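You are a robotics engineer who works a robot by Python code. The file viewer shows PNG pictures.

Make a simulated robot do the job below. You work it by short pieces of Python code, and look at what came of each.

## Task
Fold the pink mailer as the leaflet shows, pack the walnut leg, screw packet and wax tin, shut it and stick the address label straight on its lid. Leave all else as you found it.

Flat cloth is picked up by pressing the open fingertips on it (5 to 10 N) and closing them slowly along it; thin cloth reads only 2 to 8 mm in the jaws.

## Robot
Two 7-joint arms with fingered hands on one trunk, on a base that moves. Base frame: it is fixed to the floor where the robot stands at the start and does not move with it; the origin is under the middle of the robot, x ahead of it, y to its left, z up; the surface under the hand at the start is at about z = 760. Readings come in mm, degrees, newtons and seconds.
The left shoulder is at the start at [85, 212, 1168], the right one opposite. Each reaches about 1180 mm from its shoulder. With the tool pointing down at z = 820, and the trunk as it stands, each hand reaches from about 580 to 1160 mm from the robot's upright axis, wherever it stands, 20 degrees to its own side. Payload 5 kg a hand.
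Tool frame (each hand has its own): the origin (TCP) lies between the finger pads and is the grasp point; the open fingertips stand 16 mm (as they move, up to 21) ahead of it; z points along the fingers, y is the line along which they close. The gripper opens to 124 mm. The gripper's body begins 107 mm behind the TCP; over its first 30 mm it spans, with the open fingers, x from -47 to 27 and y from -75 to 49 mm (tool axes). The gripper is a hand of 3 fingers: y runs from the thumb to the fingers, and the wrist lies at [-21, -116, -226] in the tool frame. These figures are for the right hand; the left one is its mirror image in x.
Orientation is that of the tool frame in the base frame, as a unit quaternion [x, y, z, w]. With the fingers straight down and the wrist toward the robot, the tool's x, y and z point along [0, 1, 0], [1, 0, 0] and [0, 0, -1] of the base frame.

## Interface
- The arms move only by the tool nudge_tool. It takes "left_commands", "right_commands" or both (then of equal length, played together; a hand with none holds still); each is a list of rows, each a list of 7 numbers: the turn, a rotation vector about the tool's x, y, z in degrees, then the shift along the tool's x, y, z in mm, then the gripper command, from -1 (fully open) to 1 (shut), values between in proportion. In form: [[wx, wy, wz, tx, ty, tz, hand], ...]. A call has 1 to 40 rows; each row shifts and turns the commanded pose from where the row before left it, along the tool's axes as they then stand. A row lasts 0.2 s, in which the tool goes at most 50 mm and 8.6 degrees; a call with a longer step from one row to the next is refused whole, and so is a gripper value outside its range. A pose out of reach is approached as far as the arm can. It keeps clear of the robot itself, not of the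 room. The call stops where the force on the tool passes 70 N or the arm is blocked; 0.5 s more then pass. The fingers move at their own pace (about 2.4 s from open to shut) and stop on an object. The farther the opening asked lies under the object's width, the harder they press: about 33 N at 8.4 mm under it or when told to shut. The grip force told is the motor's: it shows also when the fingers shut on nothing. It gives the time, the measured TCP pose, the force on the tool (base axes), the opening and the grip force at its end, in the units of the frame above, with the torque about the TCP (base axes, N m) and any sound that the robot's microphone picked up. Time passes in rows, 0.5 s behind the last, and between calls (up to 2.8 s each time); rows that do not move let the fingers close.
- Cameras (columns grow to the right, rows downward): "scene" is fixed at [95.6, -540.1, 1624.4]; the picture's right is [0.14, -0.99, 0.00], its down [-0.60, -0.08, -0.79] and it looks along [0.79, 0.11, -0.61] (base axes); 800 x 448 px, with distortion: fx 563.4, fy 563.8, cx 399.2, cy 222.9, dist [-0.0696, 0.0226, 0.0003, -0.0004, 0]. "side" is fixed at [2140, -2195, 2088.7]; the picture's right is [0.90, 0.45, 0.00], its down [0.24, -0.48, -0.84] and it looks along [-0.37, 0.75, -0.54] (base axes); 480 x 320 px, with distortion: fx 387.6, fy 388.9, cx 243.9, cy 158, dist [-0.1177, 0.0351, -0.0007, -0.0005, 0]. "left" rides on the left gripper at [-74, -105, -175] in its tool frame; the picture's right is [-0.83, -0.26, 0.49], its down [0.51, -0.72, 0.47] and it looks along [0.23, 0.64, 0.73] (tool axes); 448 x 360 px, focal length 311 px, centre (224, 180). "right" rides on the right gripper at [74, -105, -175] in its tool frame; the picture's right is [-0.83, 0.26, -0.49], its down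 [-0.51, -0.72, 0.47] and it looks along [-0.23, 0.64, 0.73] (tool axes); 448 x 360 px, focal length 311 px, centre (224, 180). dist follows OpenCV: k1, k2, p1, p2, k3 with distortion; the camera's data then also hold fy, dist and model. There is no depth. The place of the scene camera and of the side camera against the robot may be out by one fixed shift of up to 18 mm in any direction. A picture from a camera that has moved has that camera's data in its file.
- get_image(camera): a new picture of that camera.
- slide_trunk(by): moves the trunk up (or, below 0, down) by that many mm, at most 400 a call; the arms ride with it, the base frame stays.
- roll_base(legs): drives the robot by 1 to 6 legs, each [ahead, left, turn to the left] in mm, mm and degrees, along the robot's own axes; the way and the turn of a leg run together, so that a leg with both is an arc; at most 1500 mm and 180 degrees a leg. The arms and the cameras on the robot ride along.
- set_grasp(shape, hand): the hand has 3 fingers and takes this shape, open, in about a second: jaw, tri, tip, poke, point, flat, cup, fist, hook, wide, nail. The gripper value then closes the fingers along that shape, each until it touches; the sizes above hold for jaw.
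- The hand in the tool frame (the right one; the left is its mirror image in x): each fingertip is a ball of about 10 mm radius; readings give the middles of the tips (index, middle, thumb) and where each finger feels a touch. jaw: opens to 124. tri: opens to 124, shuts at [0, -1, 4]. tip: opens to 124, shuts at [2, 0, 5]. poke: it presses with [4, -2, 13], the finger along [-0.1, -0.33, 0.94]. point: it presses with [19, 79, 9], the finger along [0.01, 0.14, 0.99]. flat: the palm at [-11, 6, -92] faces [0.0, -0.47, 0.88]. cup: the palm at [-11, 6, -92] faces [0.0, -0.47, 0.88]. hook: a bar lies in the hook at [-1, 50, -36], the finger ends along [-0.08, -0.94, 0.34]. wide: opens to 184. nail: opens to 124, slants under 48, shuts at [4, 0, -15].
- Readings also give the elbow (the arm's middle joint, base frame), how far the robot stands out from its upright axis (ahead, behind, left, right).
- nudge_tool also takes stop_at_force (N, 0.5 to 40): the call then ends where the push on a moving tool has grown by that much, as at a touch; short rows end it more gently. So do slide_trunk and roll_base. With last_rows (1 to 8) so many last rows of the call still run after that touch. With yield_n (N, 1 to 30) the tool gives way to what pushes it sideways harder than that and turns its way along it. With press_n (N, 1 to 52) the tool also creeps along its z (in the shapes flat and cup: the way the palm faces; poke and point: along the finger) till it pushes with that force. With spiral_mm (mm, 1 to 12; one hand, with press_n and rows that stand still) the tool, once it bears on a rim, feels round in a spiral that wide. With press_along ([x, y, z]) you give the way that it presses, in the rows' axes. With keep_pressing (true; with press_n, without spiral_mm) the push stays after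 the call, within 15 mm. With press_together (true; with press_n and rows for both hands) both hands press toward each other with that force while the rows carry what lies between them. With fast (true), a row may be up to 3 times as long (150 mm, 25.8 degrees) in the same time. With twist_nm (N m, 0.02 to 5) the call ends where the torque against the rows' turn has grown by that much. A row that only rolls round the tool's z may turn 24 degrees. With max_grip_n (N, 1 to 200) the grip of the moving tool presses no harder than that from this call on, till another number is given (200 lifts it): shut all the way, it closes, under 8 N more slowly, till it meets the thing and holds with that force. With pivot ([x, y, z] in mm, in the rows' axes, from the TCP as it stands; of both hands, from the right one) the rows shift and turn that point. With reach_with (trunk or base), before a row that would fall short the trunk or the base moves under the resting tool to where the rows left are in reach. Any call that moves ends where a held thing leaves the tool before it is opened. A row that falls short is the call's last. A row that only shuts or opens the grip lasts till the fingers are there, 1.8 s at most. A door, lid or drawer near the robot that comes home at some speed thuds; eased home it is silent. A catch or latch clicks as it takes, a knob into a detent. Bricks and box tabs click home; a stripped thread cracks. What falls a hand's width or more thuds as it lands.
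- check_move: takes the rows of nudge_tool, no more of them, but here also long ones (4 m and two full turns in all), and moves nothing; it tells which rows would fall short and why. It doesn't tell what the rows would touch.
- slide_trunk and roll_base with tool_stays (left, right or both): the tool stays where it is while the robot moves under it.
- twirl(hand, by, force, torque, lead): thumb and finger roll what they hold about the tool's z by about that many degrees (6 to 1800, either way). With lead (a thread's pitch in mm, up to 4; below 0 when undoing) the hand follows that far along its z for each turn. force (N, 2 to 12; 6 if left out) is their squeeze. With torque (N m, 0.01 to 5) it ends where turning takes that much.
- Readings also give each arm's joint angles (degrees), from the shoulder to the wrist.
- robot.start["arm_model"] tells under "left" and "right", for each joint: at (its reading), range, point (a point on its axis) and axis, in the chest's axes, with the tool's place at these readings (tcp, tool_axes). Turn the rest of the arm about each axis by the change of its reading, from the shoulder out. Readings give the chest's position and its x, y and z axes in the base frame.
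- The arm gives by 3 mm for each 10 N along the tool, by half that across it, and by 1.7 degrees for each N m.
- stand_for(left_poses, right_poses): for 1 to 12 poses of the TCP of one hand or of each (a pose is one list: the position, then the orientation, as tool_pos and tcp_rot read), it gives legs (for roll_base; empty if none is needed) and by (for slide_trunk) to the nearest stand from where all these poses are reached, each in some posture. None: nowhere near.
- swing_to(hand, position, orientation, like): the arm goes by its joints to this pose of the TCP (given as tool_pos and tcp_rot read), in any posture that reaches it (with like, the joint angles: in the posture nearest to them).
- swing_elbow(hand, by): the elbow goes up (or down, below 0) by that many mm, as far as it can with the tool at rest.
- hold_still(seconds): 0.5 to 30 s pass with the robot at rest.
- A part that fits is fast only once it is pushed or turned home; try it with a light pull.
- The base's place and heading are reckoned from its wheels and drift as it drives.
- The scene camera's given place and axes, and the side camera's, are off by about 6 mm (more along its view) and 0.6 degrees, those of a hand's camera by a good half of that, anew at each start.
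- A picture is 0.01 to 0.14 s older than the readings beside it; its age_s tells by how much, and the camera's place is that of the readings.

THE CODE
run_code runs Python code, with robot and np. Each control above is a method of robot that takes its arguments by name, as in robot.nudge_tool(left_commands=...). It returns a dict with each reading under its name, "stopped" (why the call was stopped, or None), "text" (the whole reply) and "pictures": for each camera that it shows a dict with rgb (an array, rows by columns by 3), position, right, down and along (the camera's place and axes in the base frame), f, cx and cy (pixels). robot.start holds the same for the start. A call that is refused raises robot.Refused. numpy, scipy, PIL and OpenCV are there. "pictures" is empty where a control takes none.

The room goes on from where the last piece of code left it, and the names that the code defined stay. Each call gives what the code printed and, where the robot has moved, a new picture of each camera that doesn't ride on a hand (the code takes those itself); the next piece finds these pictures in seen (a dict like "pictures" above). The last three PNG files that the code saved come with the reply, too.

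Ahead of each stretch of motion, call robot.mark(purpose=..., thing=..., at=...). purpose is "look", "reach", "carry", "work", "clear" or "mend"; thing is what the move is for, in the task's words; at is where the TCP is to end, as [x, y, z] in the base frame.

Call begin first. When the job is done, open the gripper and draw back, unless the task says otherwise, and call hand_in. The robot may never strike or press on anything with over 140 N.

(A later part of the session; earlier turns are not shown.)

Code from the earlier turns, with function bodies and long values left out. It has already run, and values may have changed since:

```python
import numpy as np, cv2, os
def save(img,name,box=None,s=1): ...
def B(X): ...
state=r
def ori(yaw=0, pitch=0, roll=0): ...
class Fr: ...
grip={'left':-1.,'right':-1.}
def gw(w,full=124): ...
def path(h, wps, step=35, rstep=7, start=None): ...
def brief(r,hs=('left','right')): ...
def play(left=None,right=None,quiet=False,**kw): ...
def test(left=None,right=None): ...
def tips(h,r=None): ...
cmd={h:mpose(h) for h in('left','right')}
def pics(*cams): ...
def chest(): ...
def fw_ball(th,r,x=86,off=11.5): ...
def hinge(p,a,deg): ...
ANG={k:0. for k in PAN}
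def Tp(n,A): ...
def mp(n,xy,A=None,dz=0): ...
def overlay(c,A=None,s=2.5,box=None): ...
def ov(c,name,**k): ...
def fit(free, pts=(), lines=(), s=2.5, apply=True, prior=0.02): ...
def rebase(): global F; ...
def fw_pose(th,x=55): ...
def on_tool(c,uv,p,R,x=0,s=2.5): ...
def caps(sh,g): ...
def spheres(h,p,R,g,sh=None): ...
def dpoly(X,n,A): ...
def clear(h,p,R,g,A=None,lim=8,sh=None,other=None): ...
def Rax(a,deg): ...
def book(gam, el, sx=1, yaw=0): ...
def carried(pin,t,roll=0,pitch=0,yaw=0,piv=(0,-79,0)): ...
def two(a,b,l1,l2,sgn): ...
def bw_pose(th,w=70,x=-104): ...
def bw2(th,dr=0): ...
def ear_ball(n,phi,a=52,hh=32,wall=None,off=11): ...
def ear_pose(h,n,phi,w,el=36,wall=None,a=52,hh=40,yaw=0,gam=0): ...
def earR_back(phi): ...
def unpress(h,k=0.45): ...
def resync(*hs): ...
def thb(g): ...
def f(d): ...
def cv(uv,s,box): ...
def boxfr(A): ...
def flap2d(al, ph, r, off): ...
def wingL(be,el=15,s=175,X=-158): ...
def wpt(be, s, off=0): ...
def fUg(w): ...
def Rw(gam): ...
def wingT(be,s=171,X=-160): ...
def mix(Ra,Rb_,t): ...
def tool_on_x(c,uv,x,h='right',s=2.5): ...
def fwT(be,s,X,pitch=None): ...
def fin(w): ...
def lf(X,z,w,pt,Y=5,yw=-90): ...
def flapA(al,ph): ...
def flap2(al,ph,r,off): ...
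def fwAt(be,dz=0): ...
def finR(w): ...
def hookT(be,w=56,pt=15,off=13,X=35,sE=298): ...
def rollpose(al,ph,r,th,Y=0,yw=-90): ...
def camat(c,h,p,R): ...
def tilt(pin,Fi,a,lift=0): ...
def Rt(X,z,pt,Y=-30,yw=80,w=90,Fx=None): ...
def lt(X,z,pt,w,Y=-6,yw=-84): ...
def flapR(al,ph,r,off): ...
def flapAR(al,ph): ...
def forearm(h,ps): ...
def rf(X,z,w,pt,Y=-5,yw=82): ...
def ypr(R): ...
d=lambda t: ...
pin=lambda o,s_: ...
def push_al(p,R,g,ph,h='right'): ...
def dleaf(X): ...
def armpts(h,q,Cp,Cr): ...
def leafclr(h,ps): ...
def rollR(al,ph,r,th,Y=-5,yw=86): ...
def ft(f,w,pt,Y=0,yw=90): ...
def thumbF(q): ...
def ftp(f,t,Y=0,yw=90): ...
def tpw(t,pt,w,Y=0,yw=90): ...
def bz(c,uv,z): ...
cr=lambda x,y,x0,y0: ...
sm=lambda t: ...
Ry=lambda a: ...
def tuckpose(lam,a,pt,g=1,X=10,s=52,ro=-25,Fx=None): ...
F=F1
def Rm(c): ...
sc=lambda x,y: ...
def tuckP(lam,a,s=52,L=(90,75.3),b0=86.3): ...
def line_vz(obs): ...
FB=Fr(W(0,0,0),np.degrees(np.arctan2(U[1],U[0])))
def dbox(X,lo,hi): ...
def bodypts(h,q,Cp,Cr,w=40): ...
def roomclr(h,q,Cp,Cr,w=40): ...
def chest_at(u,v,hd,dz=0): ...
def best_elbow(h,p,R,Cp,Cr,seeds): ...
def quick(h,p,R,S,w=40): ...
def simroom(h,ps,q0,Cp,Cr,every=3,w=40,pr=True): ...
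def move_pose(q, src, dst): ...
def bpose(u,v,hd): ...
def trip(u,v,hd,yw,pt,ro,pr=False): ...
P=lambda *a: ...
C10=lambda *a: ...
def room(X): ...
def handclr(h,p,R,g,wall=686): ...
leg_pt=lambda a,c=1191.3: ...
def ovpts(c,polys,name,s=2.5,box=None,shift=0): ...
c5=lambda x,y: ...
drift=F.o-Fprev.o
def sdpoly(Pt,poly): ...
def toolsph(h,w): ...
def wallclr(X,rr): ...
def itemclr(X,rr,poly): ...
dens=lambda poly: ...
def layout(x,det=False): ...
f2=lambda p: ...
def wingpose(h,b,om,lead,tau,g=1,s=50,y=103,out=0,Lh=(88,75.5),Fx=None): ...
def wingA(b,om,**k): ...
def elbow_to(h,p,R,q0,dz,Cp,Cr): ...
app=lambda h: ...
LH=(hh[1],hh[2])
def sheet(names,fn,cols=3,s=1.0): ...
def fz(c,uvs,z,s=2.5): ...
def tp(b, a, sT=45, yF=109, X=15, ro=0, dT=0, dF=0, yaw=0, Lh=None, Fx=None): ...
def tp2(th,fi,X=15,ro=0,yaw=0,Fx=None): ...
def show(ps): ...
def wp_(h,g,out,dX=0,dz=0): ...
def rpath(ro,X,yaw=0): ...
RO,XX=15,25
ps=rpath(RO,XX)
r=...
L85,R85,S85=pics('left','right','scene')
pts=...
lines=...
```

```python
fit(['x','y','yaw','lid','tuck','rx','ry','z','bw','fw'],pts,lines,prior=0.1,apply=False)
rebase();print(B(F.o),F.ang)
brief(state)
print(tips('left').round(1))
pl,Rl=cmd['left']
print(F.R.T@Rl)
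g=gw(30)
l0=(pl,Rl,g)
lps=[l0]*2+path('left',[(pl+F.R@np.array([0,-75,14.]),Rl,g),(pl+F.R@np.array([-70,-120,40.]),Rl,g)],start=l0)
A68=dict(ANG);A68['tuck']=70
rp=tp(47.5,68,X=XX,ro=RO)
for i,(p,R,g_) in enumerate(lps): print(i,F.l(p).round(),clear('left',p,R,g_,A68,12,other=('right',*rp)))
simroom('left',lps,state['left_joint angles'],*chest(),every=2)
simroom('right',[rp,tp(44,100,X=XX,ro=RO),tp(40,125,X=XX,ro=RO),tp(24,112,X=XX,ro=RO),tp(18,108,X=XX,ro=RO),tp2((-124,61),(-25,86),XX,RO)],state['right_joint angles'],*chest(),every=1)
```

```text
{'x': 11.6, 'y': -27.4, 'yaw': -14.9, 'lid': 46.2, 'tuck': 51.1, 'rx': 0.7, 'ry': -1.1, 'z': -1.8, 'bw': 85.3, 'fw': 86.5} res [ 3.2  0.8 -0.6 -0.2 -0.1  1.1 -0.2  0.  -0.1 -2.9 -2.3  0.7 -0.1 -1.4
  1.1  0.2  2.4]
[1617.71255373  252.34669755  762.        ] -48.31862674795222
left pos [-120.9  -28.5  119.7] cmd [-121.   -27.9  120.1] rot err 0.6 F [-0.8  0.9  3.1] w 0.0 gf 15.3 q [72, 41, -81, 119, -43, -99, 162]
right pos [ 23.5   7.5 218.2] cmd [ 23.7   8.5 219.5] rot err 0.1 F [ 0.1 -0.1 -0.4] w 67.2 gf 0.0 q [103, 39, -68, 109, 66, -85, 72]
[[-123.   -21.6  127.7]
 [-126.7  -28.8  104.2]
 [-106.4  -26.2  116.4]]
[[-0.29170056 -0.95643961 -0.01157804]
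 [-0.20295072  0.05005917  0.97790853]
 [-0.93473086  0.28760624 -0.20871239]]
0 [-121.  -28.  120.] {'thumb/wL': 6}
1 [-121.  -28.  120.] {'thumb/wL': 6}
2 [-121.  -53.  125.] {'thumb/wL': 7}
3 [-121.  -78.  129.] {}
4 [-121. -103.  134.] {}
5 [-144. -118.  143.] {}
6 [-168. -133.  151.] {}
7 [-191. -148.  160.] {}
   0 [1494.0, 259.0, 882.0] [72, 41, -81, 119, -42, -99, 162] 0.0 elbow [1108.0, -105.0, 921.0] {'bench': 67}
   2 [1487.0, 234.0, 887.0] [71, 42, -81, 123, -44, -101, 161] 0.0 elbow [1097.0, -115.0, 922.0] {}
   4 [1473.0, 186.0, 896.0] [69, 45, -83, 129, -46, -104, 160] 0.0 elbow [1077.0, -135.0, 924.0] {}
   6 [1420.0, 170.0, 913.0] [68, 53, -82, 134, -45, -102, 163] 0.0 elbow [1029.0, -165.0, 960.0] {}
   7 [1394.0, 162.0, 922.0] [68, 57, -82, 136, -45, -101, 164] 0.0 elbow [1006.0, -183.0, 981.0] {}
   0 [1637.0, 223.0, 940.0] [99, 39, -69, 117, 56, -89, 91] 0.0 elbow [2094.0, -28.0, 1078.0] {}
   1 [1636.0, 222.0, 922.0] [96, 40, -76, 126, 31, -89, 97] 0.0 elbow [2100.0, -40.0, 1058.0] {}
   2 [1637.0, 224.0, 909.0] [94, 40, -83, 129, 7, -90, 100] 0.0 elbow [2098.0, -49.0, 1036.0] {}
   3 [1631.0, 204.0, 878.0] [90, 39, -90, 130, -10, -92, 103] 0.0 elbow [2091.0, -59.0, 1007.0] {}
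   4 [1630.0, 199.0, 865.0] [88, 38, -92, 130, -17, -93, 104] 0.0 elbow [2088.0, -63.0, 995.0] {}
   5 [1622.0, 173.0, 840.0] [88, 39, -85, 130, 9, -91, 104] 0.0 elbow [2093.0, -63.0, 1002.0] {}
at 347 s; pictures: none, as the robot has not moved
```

```python
rp=tp(47.5,68,X=XX,ro=RO)
up=(rp[0]+np.array([0,0,22.]),rp[1],rp[2])
ps=path('right',[up],step=25,rstep=6)+path('right',[rp],step=8,start=up)
robot.mark(purpose='reach',thing='mailer lid and tuck flap',at=rp[0].tolist())
r=play(right=ps,max_grip_n=15)
print(tips('right').round(1))
L86,R86,S86=pics('left','right','scene')
ANG['tuck']=68
ov(L86,'a.png');ov(R86,'b.png');save(S86,'c.png',box=(380,30,680,230),s=4)
```

```text
>> left_touch: [[-9.5, -1.5, 3.4], [10.9, -6.8, 1.6], [1.8, -7.7, 3.4]]
>> right_touch: [-, [-21.6, 40.8, 16.3], [-4.9, -44.0, 14.1]]
left pos [-120.7  -28.4  118. ] cmd [-121.   -27.9  120.1] rot err 0.3 F [ 0.8 -0.9 -1.9] w 0.0 gf 15.4 q [72, 41, -81, 119, -42, -98, 162]
right pos [ 25.5 -20.3 181.9] cmd [ 26.2 -22.9 178. ] rot err 0.6 F [-0.6  2.4  9.3] w 66.1 gf 0.0 q [100, 39, -70, 117, 56, -89, 92]
[[ 15.7  21.  169.6]
 [ 38.1  19.7 163.3]
 [ 24.4 -64.2 188.3]]
at 349 s; pictures: scene, side, a.png, b.png, c.png
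```

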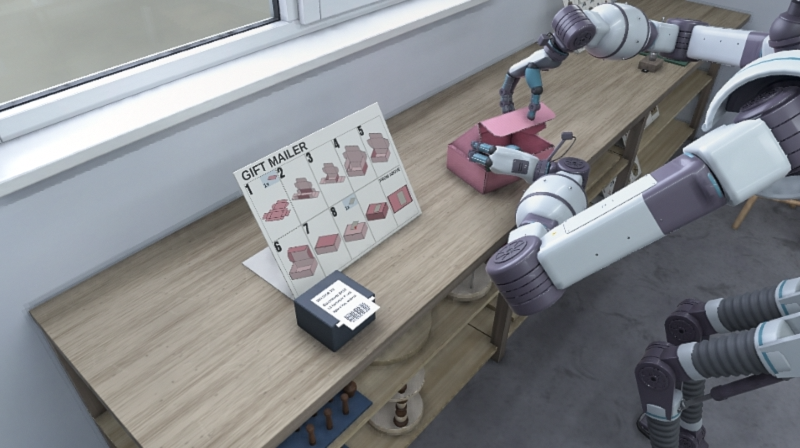

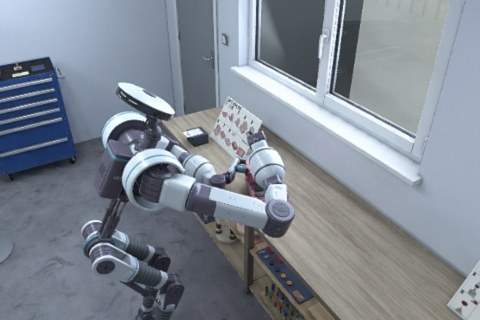

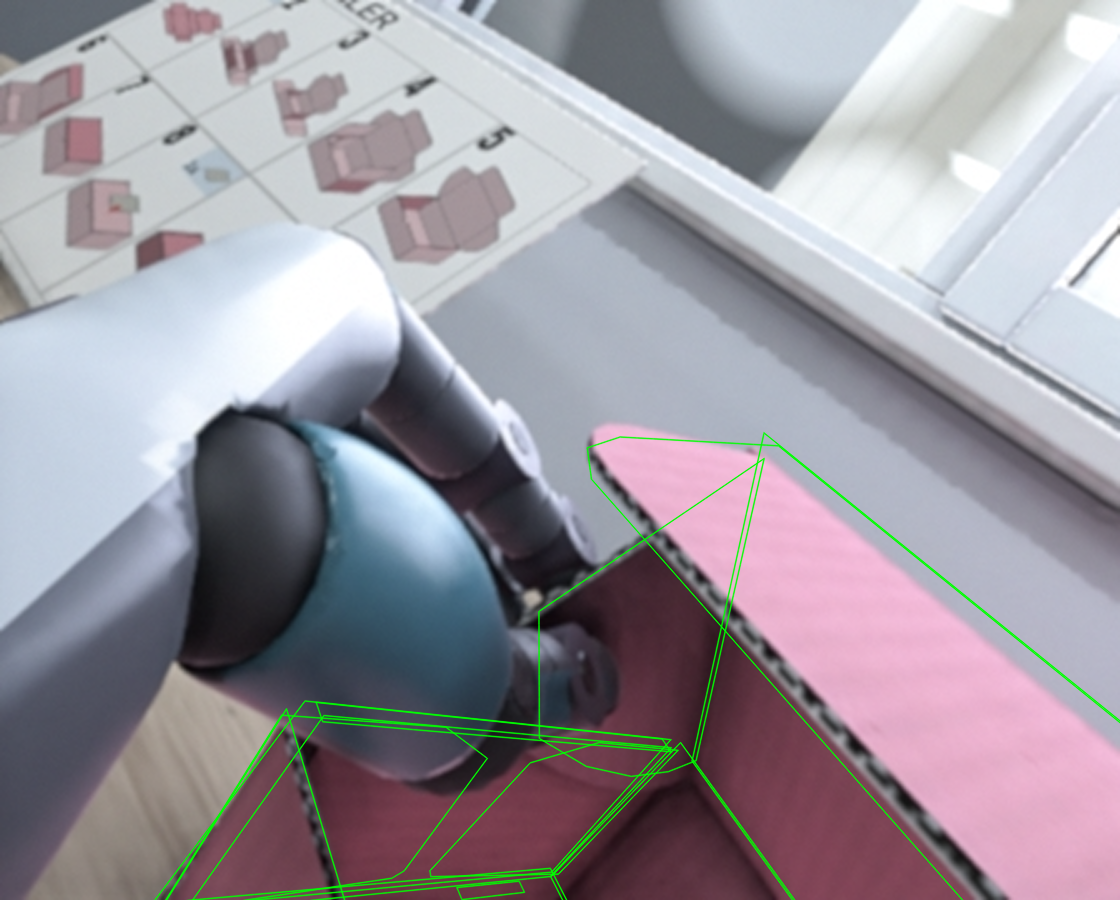

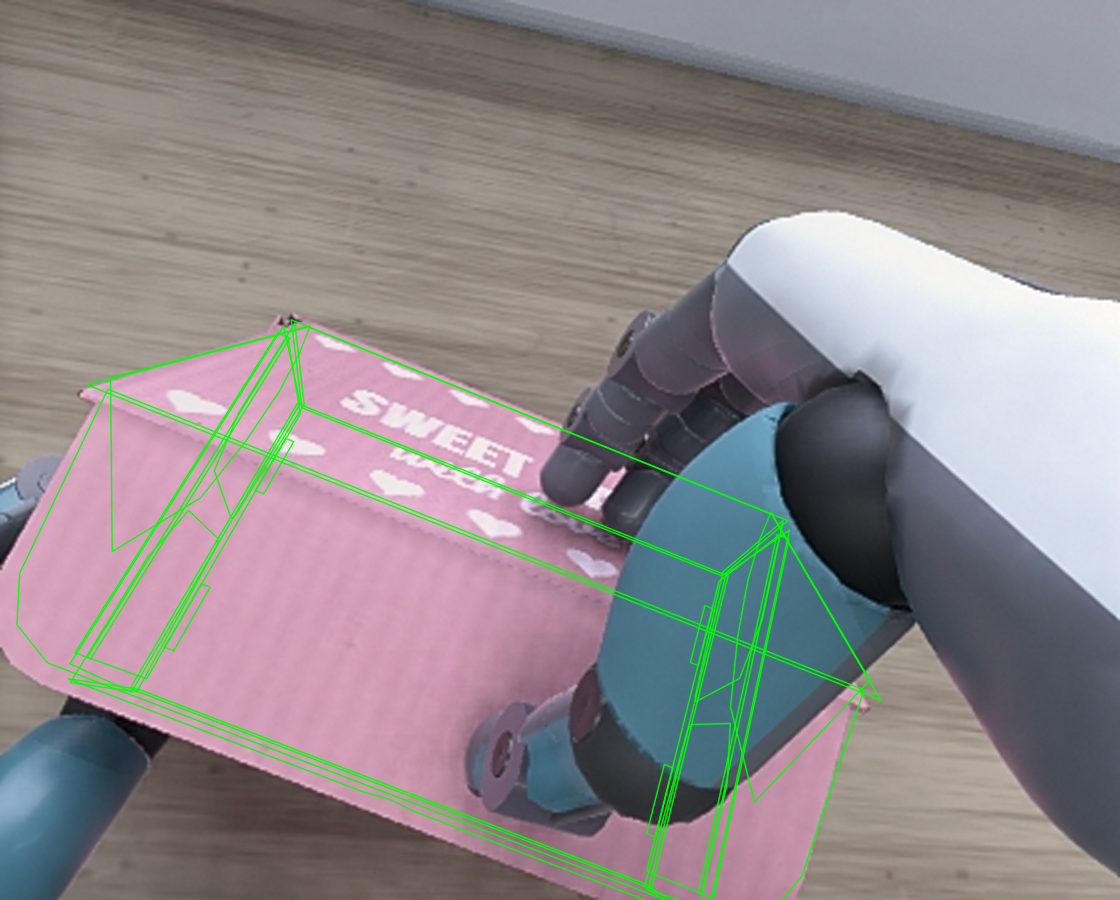

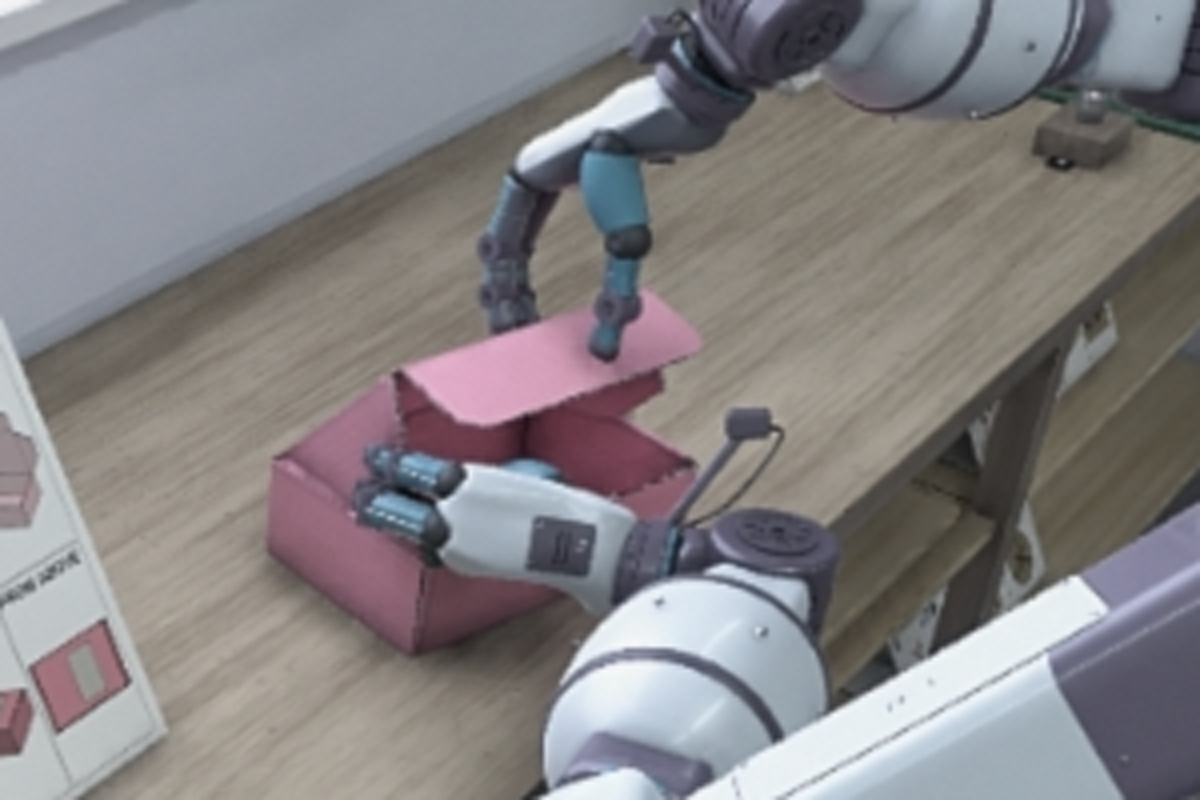

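```python
save(S86,'a.png',box=(280,255,400,360),s=9)
sheet(['L1','R56','R67','R71'],'b.png',cols=2,s=1.5)
D86=pics('side')[0];save(D86,'c.png',box=(165,105,235,160),s=14)
```

```text
at 349 s; pictures: a.png, b.png, c.png
```

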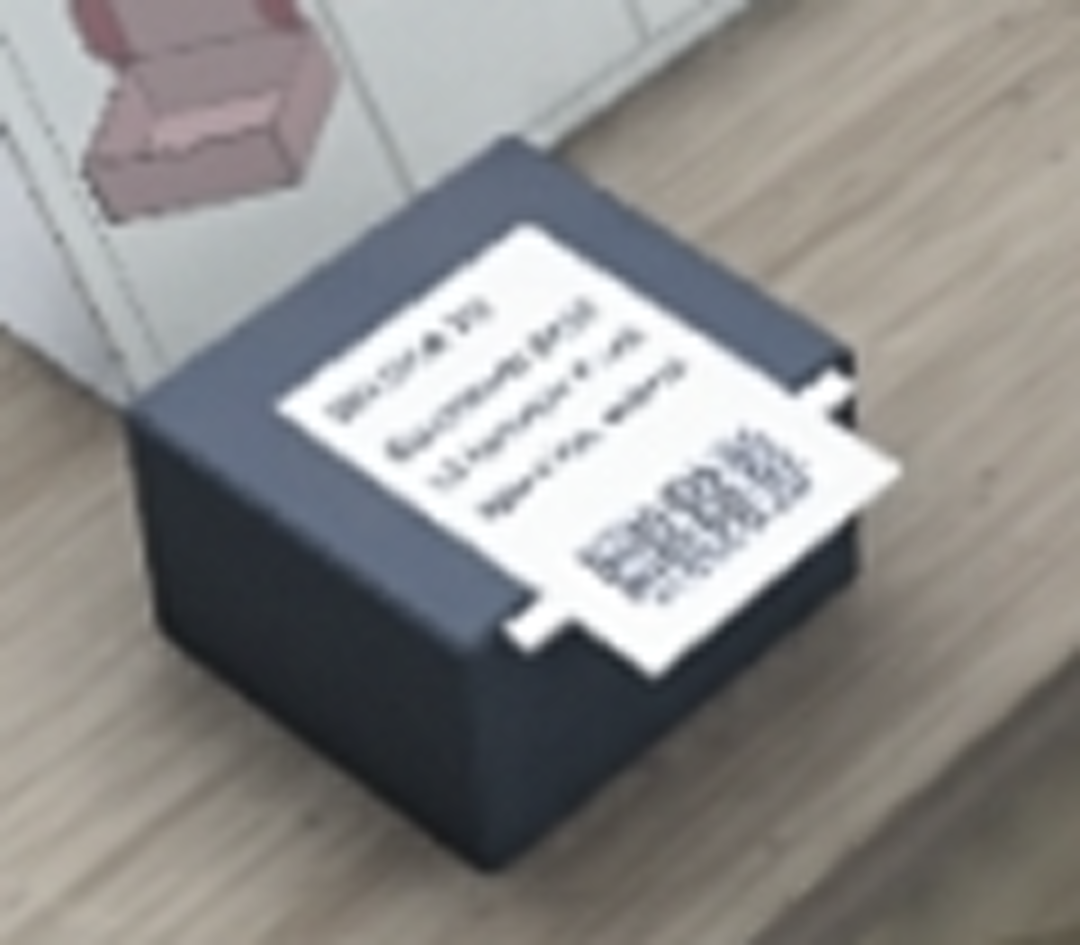

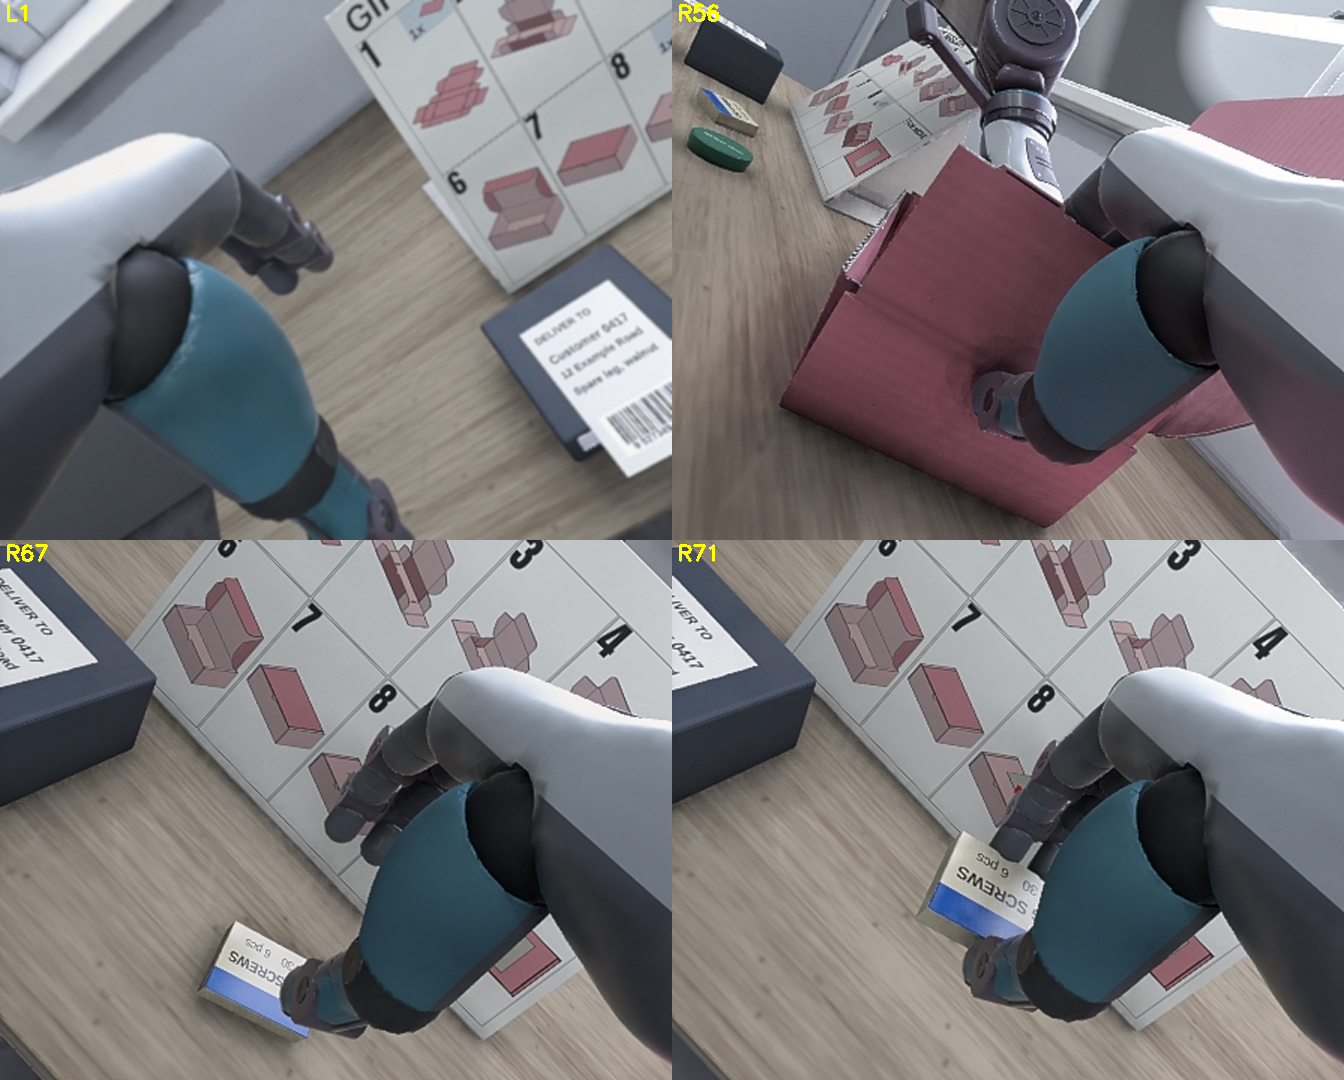

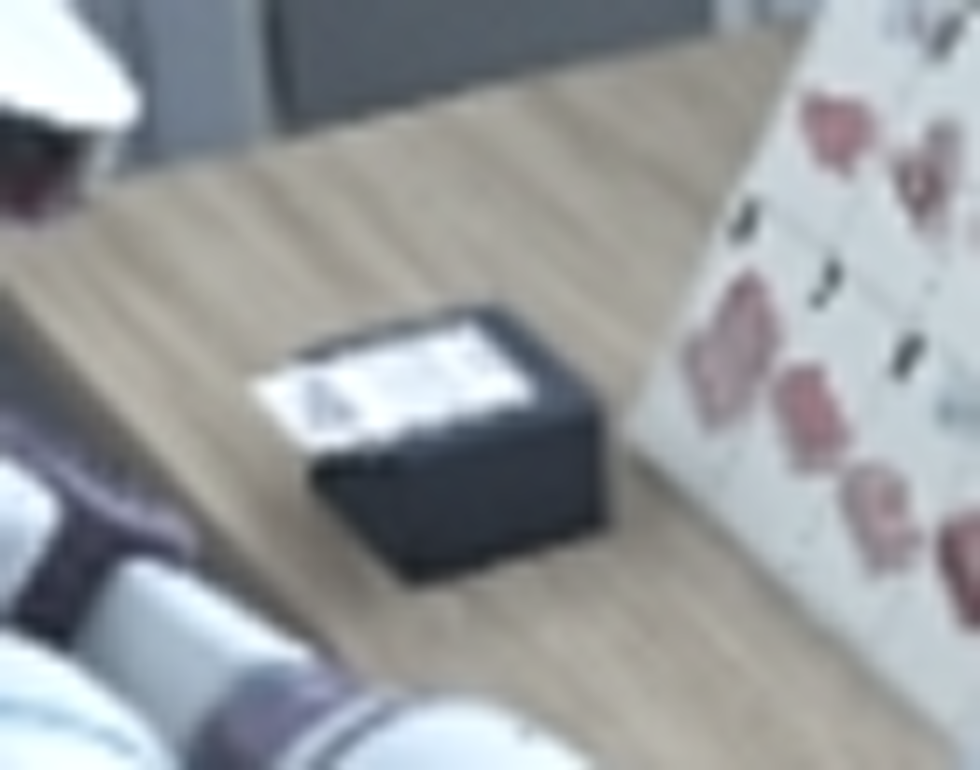

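```python
pl,Rl=cmd['left'];g=gw(28)
l0=(pl+F.R@np.array([1.,0,0]),Rl,g)
Rw=mix(Rl,FB.R@ori(0,45),0.45)
lps=[l0]*3+path('left',[(pl+F.R@np.array([3,-80,3.]),Rl,g),(pl+F.R@np.array([-90,-135,45.]),Rw,gw(40))],start=l0,step=28)
for i,(p,R,g_) in enumerate(lps): print(i,F.l(p).round(),clear('left',p,R,g_,ANG,10,other=('right',*rp)))
print(simroom('left',lps,state['left_joint angles'],*chest(),every=3))
test(left=lps)
```

```text
0 [-120.  -28.  120.] {'thumb/wL': 6}
1 [-120.  -28.  120.] {'thumb/wL': 6}
2 [-120.  -28.  120.] {'thumb/wL': 6}
3 [-119.  -55.  121.] {'thumb/wL': 9}
4 [-119.  -81.  122.] {}
5 [-118. -108.  123.] {}
6 [-137. -119.  131.] {}
7 [-155. -130.  140.] {}
8 [-174. -141.  148.] {}
9 [-192. -152.  157.] {}
10 [-211. -163.  165.] {}
   0 [1495.0, 258.0, 882.0] [72, 41, -81, 119, -42, -99, 162] 0.0 elbow [1108.0, -104.0, 921.0] {'bench': 67}
   3 [1488.0, 232.0, 883.0] [71, 42, -82, 123, -44, -101, 162] 0.0 elbow [1098.0, -116.0, 920.0] {}
   6 [1454.0, 175.0, 893.0] [69, 50, -85, 132, -46, -102, 156] 0.0 elbow [1051.0, -148.0, 945.0] {}
   9 [1391.0, 159.0, 919.0] [74, 64, -88, 139, -43, -92, 143] 0.0 elbow [976.0, -192.0, 1030.0] {}
   10 [1370.0, 153.0, 927.0] [75, 69, -88, 141, -41, -88, 139] 0.0 elbow [956.0, -213.0, 1060.0] {}
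(array([ 75.48676894,  68.77837495, -88.21221703, 141.10267897,
       -41.40647322, -88.06916676, 139.15328555]), {'leaf': 164, 'gus': 297, 'sill': 431, 'wall': 456, 'bench': 67, 'disp': 185})
check(11 rows): every row is in reach
left fingertips at the last pose, as now bent (base frame): [[1245.0, -601.0, 933.0], [1228.0, -599.0, 917.0], [1243.0, -615.0, 915.0]]
at 349 s; pictures: scene, side
```

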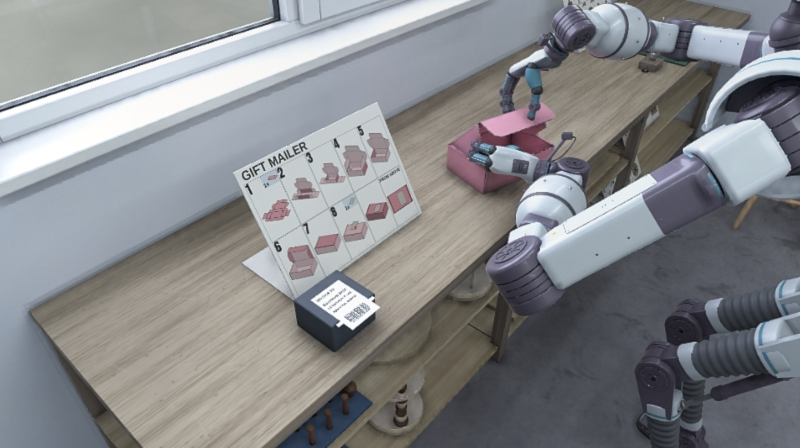

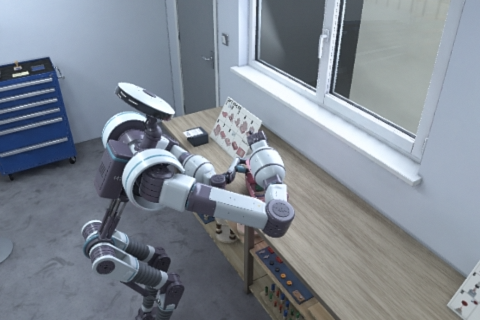

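```python
l0=(pl+F.R@np.array([3.,0,0]),Rl,g)
lps=[(pl,Rl,g)]+[l0]*2+path('left',[(pl+F.R@np.array([4,-84,3.]),Rl,g),(pl+F.R@np.array([-90,-135,45.]),Rw,gw(40))],start=l0,step=28)
robot.mark(purpose='clear',thing='mailer left wing',at=lps[-1][0].tolist())
r=play(left=lps)
print(tips('right').round(1))
L87,R87,S87=pics('left','right','scene')
ov(L87,'a.png');ov(R87,'b.png');save(S87,'c.png',box=(380,30,680,230),s=4)
```

```text
>> right_touch: [-, [-21.5, 40.3, 16.1], [-3.5, -42.4, 13.4]]
left pos [-212.  -163.   163.8] cmd [-211.  -162.9  165.1] rot err 0.3 F [ 0.  -0.4  0.2] w 40.4 gf 0.1 q [56, 67, -67, 141, -43, -82, 134]
right pos [ 26.6 -23.6 178. ] cmd [ 26.2 -22.9 178. ] rot err 0.3 F [-1.4  1.1  0.7] w 65.1 gf 0.1 q [100, 39, -70, 117, 56, -89, 92]
[[ 16.6  17.5 165.3]
 [ 39.5  14.3 160. ]
 [ 25.6 -67.5 184.8]]
at 353 s; pictures: scene, side, a.png, b.png, c.png
```

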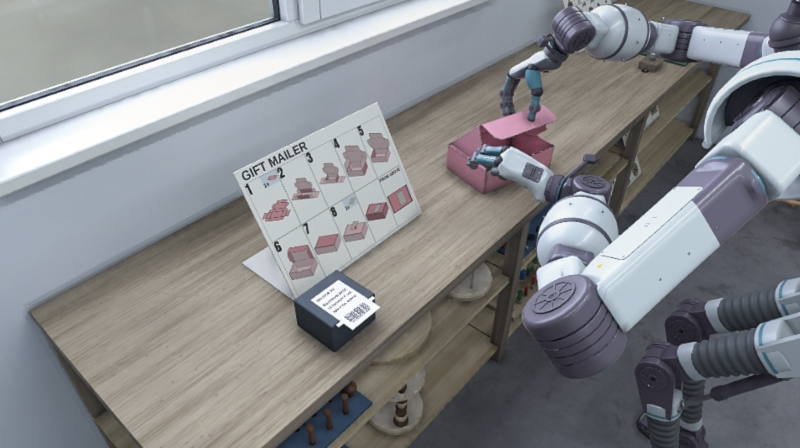

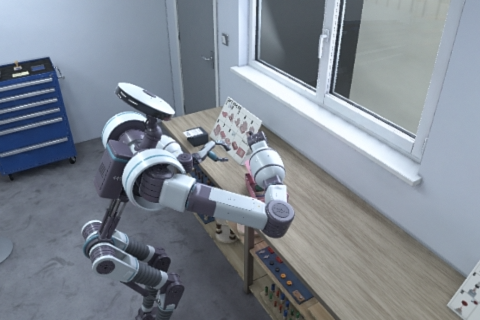

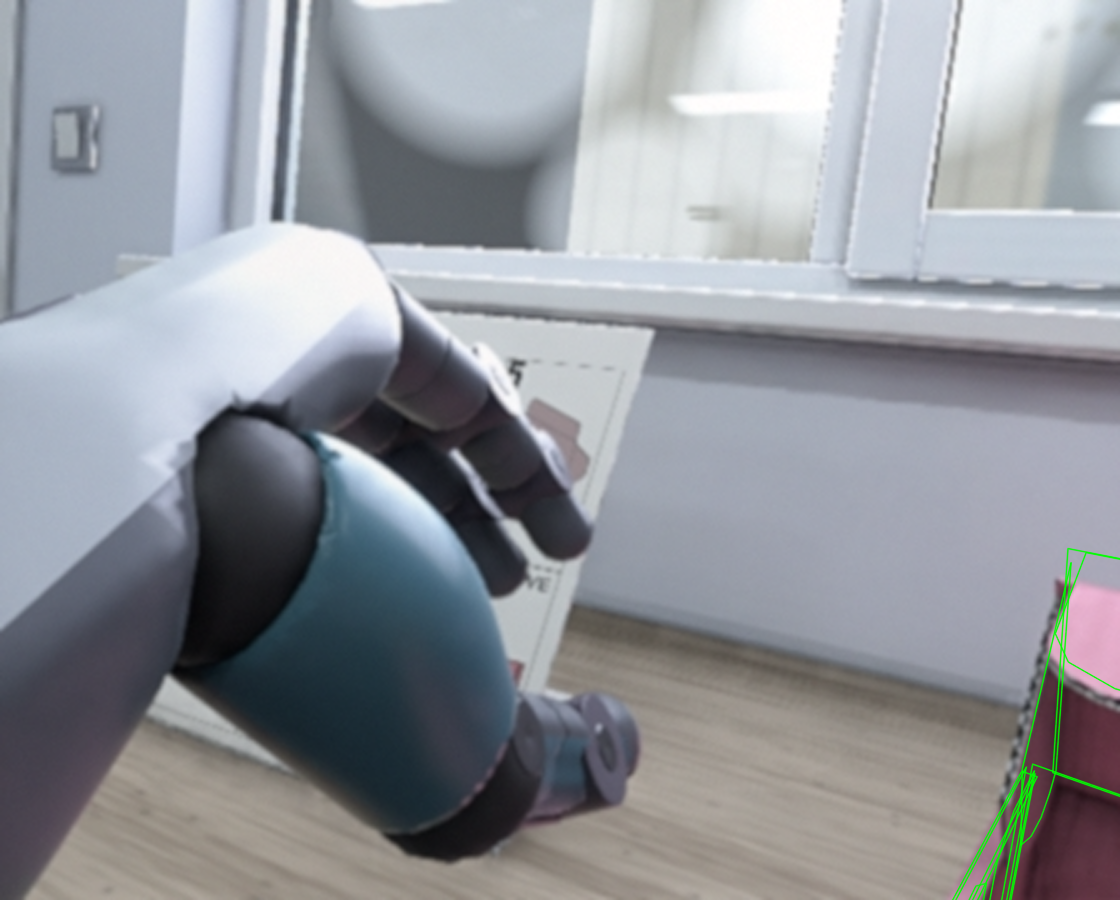

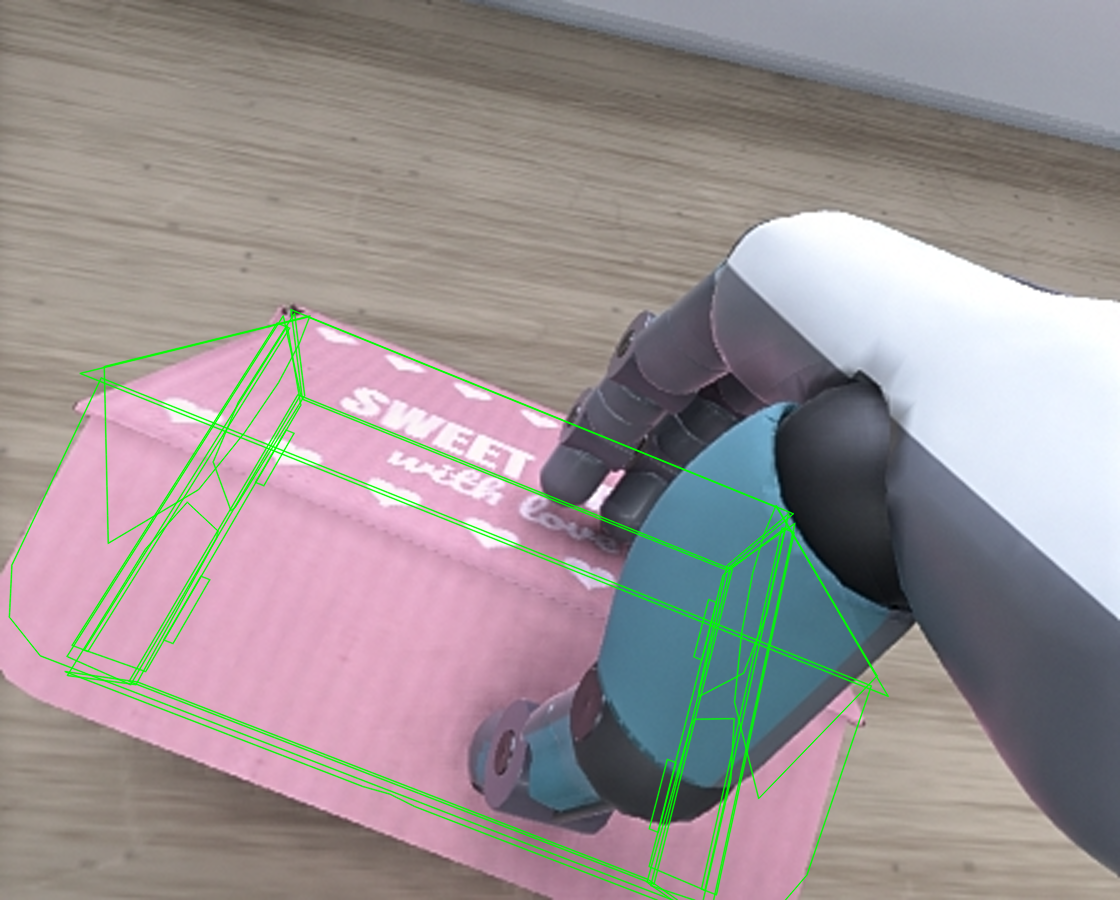

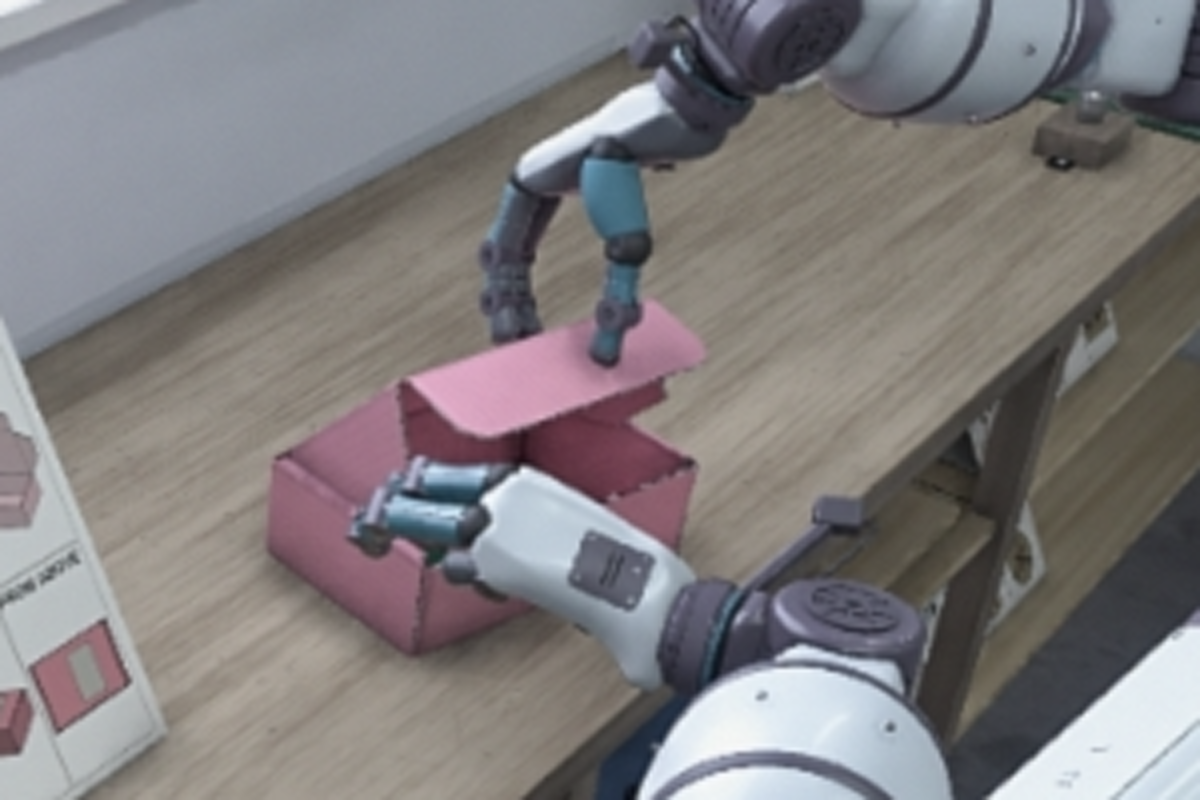

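```python
pts=[(R87,'lid',(-115,308),(75,405)),(R87,'lid',(115,308),(864,723)),(R87,'bw',(-123,156),(297,306)),(L87,'lid',(-115,308),(1058,583))]
lines=[(R87,'lid',(-115,156),(115,156),(560,424)),(R87,'tuck',(-94,380),(94,380),(60,708)),(R87,'tuck',(-94,380),(94,380),(548,899)),(L87,'tuck',(-94,380),(94,380),(1115,700))]
fit(['x','y','yaw','lid','tuck'],pts,lines,prior=0.03)
rebase()
b=180-ANG['bw']-ANG['lid'];a=ANG['tuck'];print(b,a)
def contact(b,a):
    t=tips('right');rb=np.radians(b);ey=np.array([-np.cos(rb),np.sin(rb)]);no=np.array([np.sin(rb),np.cos(rb)])
    T=np.array(LH[:2])+154*ey;ra=np.radians(b-a);et=np.array([-np.cos(ra),np.sin(ra)]);nt=np.array([np.sin(ra),np.cos(ra)])
    for k in(0,1): print('finger y %.1f off %.1f'%((t[k,1:]-LH[:2])@ey,(t[k,1:]-LH[:2])@no))
    print('thumb s %.1f off %.1f'%((t[2,1:]-T)@et,(t[2,1:]-T)@nt))
contact(b,a)
ov(R87,'b.png')
```

```text
{'x': -0.4, 'y': 0.7, 'yaw': -0.4, 'lid': 50.7, 'tuck': 57.2} res [ 1.4  0.  -0.4  0.2 -1.8  0.3  0.1 -2.2  2.3 -0.1 -0.4 -0.2]
43.70576858703556 57.223532196936226
finger y 110.2 off 18.5
finger y 108.7 off 12.5
thumb s 38.9 off 11.9
at 353 s; pictures: b.png
```

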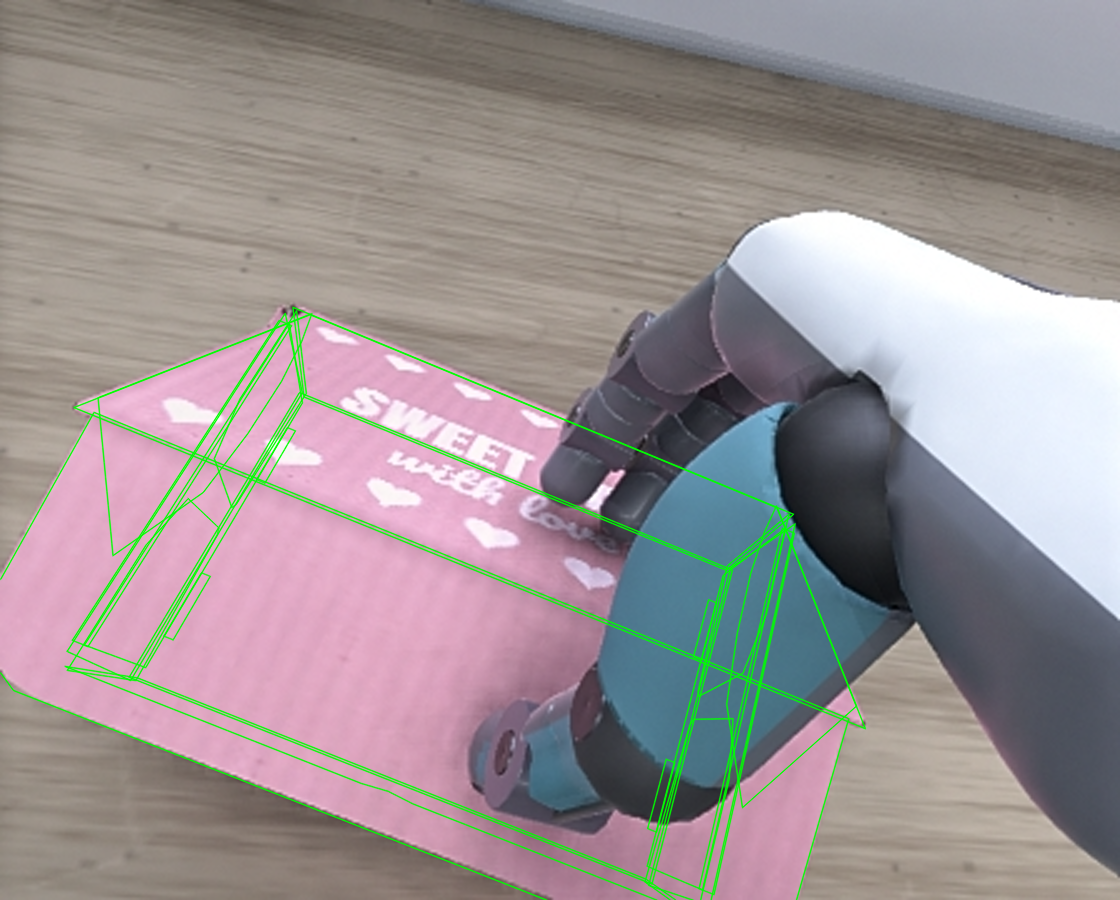

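```python
def tq(b,a,sT=40,**k): return tp(b,a,sT=sT,yF=109.5,X=XX,ro=RO,dF=4.5,dT=1,**k)
show([cmd['right']+(grip['right'],),tq(43.7,57.2)])
bs=np.linspace(43.7,39,11)[1:];as_=np.linspace(57.2,120,11)[1:];ss=np.linspace(40,44,11)[1:]
ps=[tq(b,a,s) for b,a,s in zip(bs,as_,ss)]
show(ps[::3])
robot.mark(purpose='work',thing='mailer tuck flap',at=ps[-1][0].tolist())
r=play(right=ps,max_grip_n=20)
print(tips('right').round(1))
L88,R88,S88=pics('left','right','scene')
ANG['lid']=180-ANG['bw']-39;ANG['tuck']=120
ov(L88,'a.png');ov(R88,'b.png');save(S88,'c.png',box=(380,30,680,230),s=4)
```

```text
[ 26.7 -23.4 178. ] (array([  0.4, -13.5]), array([-0.26, -0.23, -0.94])) w 64.9
[ 26.2 -25.8 177.9] (array([  0. , -14.5]), array([-0.26, -0.24, -0.94])) w 65.4
[ 26.2 -27.  174.6] (array([  0. , -10.9]), array([-0.26, -0.18, -0.95])) w 64.7
[ 26.2 -28.8 164.9] (array([ 0. , -0.2]), array([-0.26, -0.  , -0.97])) w 60.9
[ 26.2 -27.9 155.7] (array([-0. , 10.8]), array([-0.26,  0.18, -0.95])) w 54.7
[ 26.2 -24.6 148. ] (array([ 0. , 22.1]), array([-0.26,  0.36, -0.89])) w 46.1
>> right_touch: [-, [-19.6, 29.2, 12.8], [-4.3, -32.7, 13.0]]
left pos [-210.9 -165.   164.3] cmd [-209.5 -165.   165.1] rot err 0.3 F [-0.  -0.6  0.1] w 40.4 gf 0.1 q [56, 67, -67, 141, -43, -82, 134]
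right pos [ 26.  -25.8 147.9] cmd [ 26.2 -24.6 148. ] rot err 0.4 F [ 1.  -2.3  2.7] w 45.4 gf 5.1 q [96, 40, -84, 130, 9, -91, 102]
[[ 16.8   2.  157.6]
 [ 40.6   8.4 152.7]
 [ 24.6 -54.7 133.6]]
at 355 s; pictures: scene, side, a.png, b.png, c.png
```

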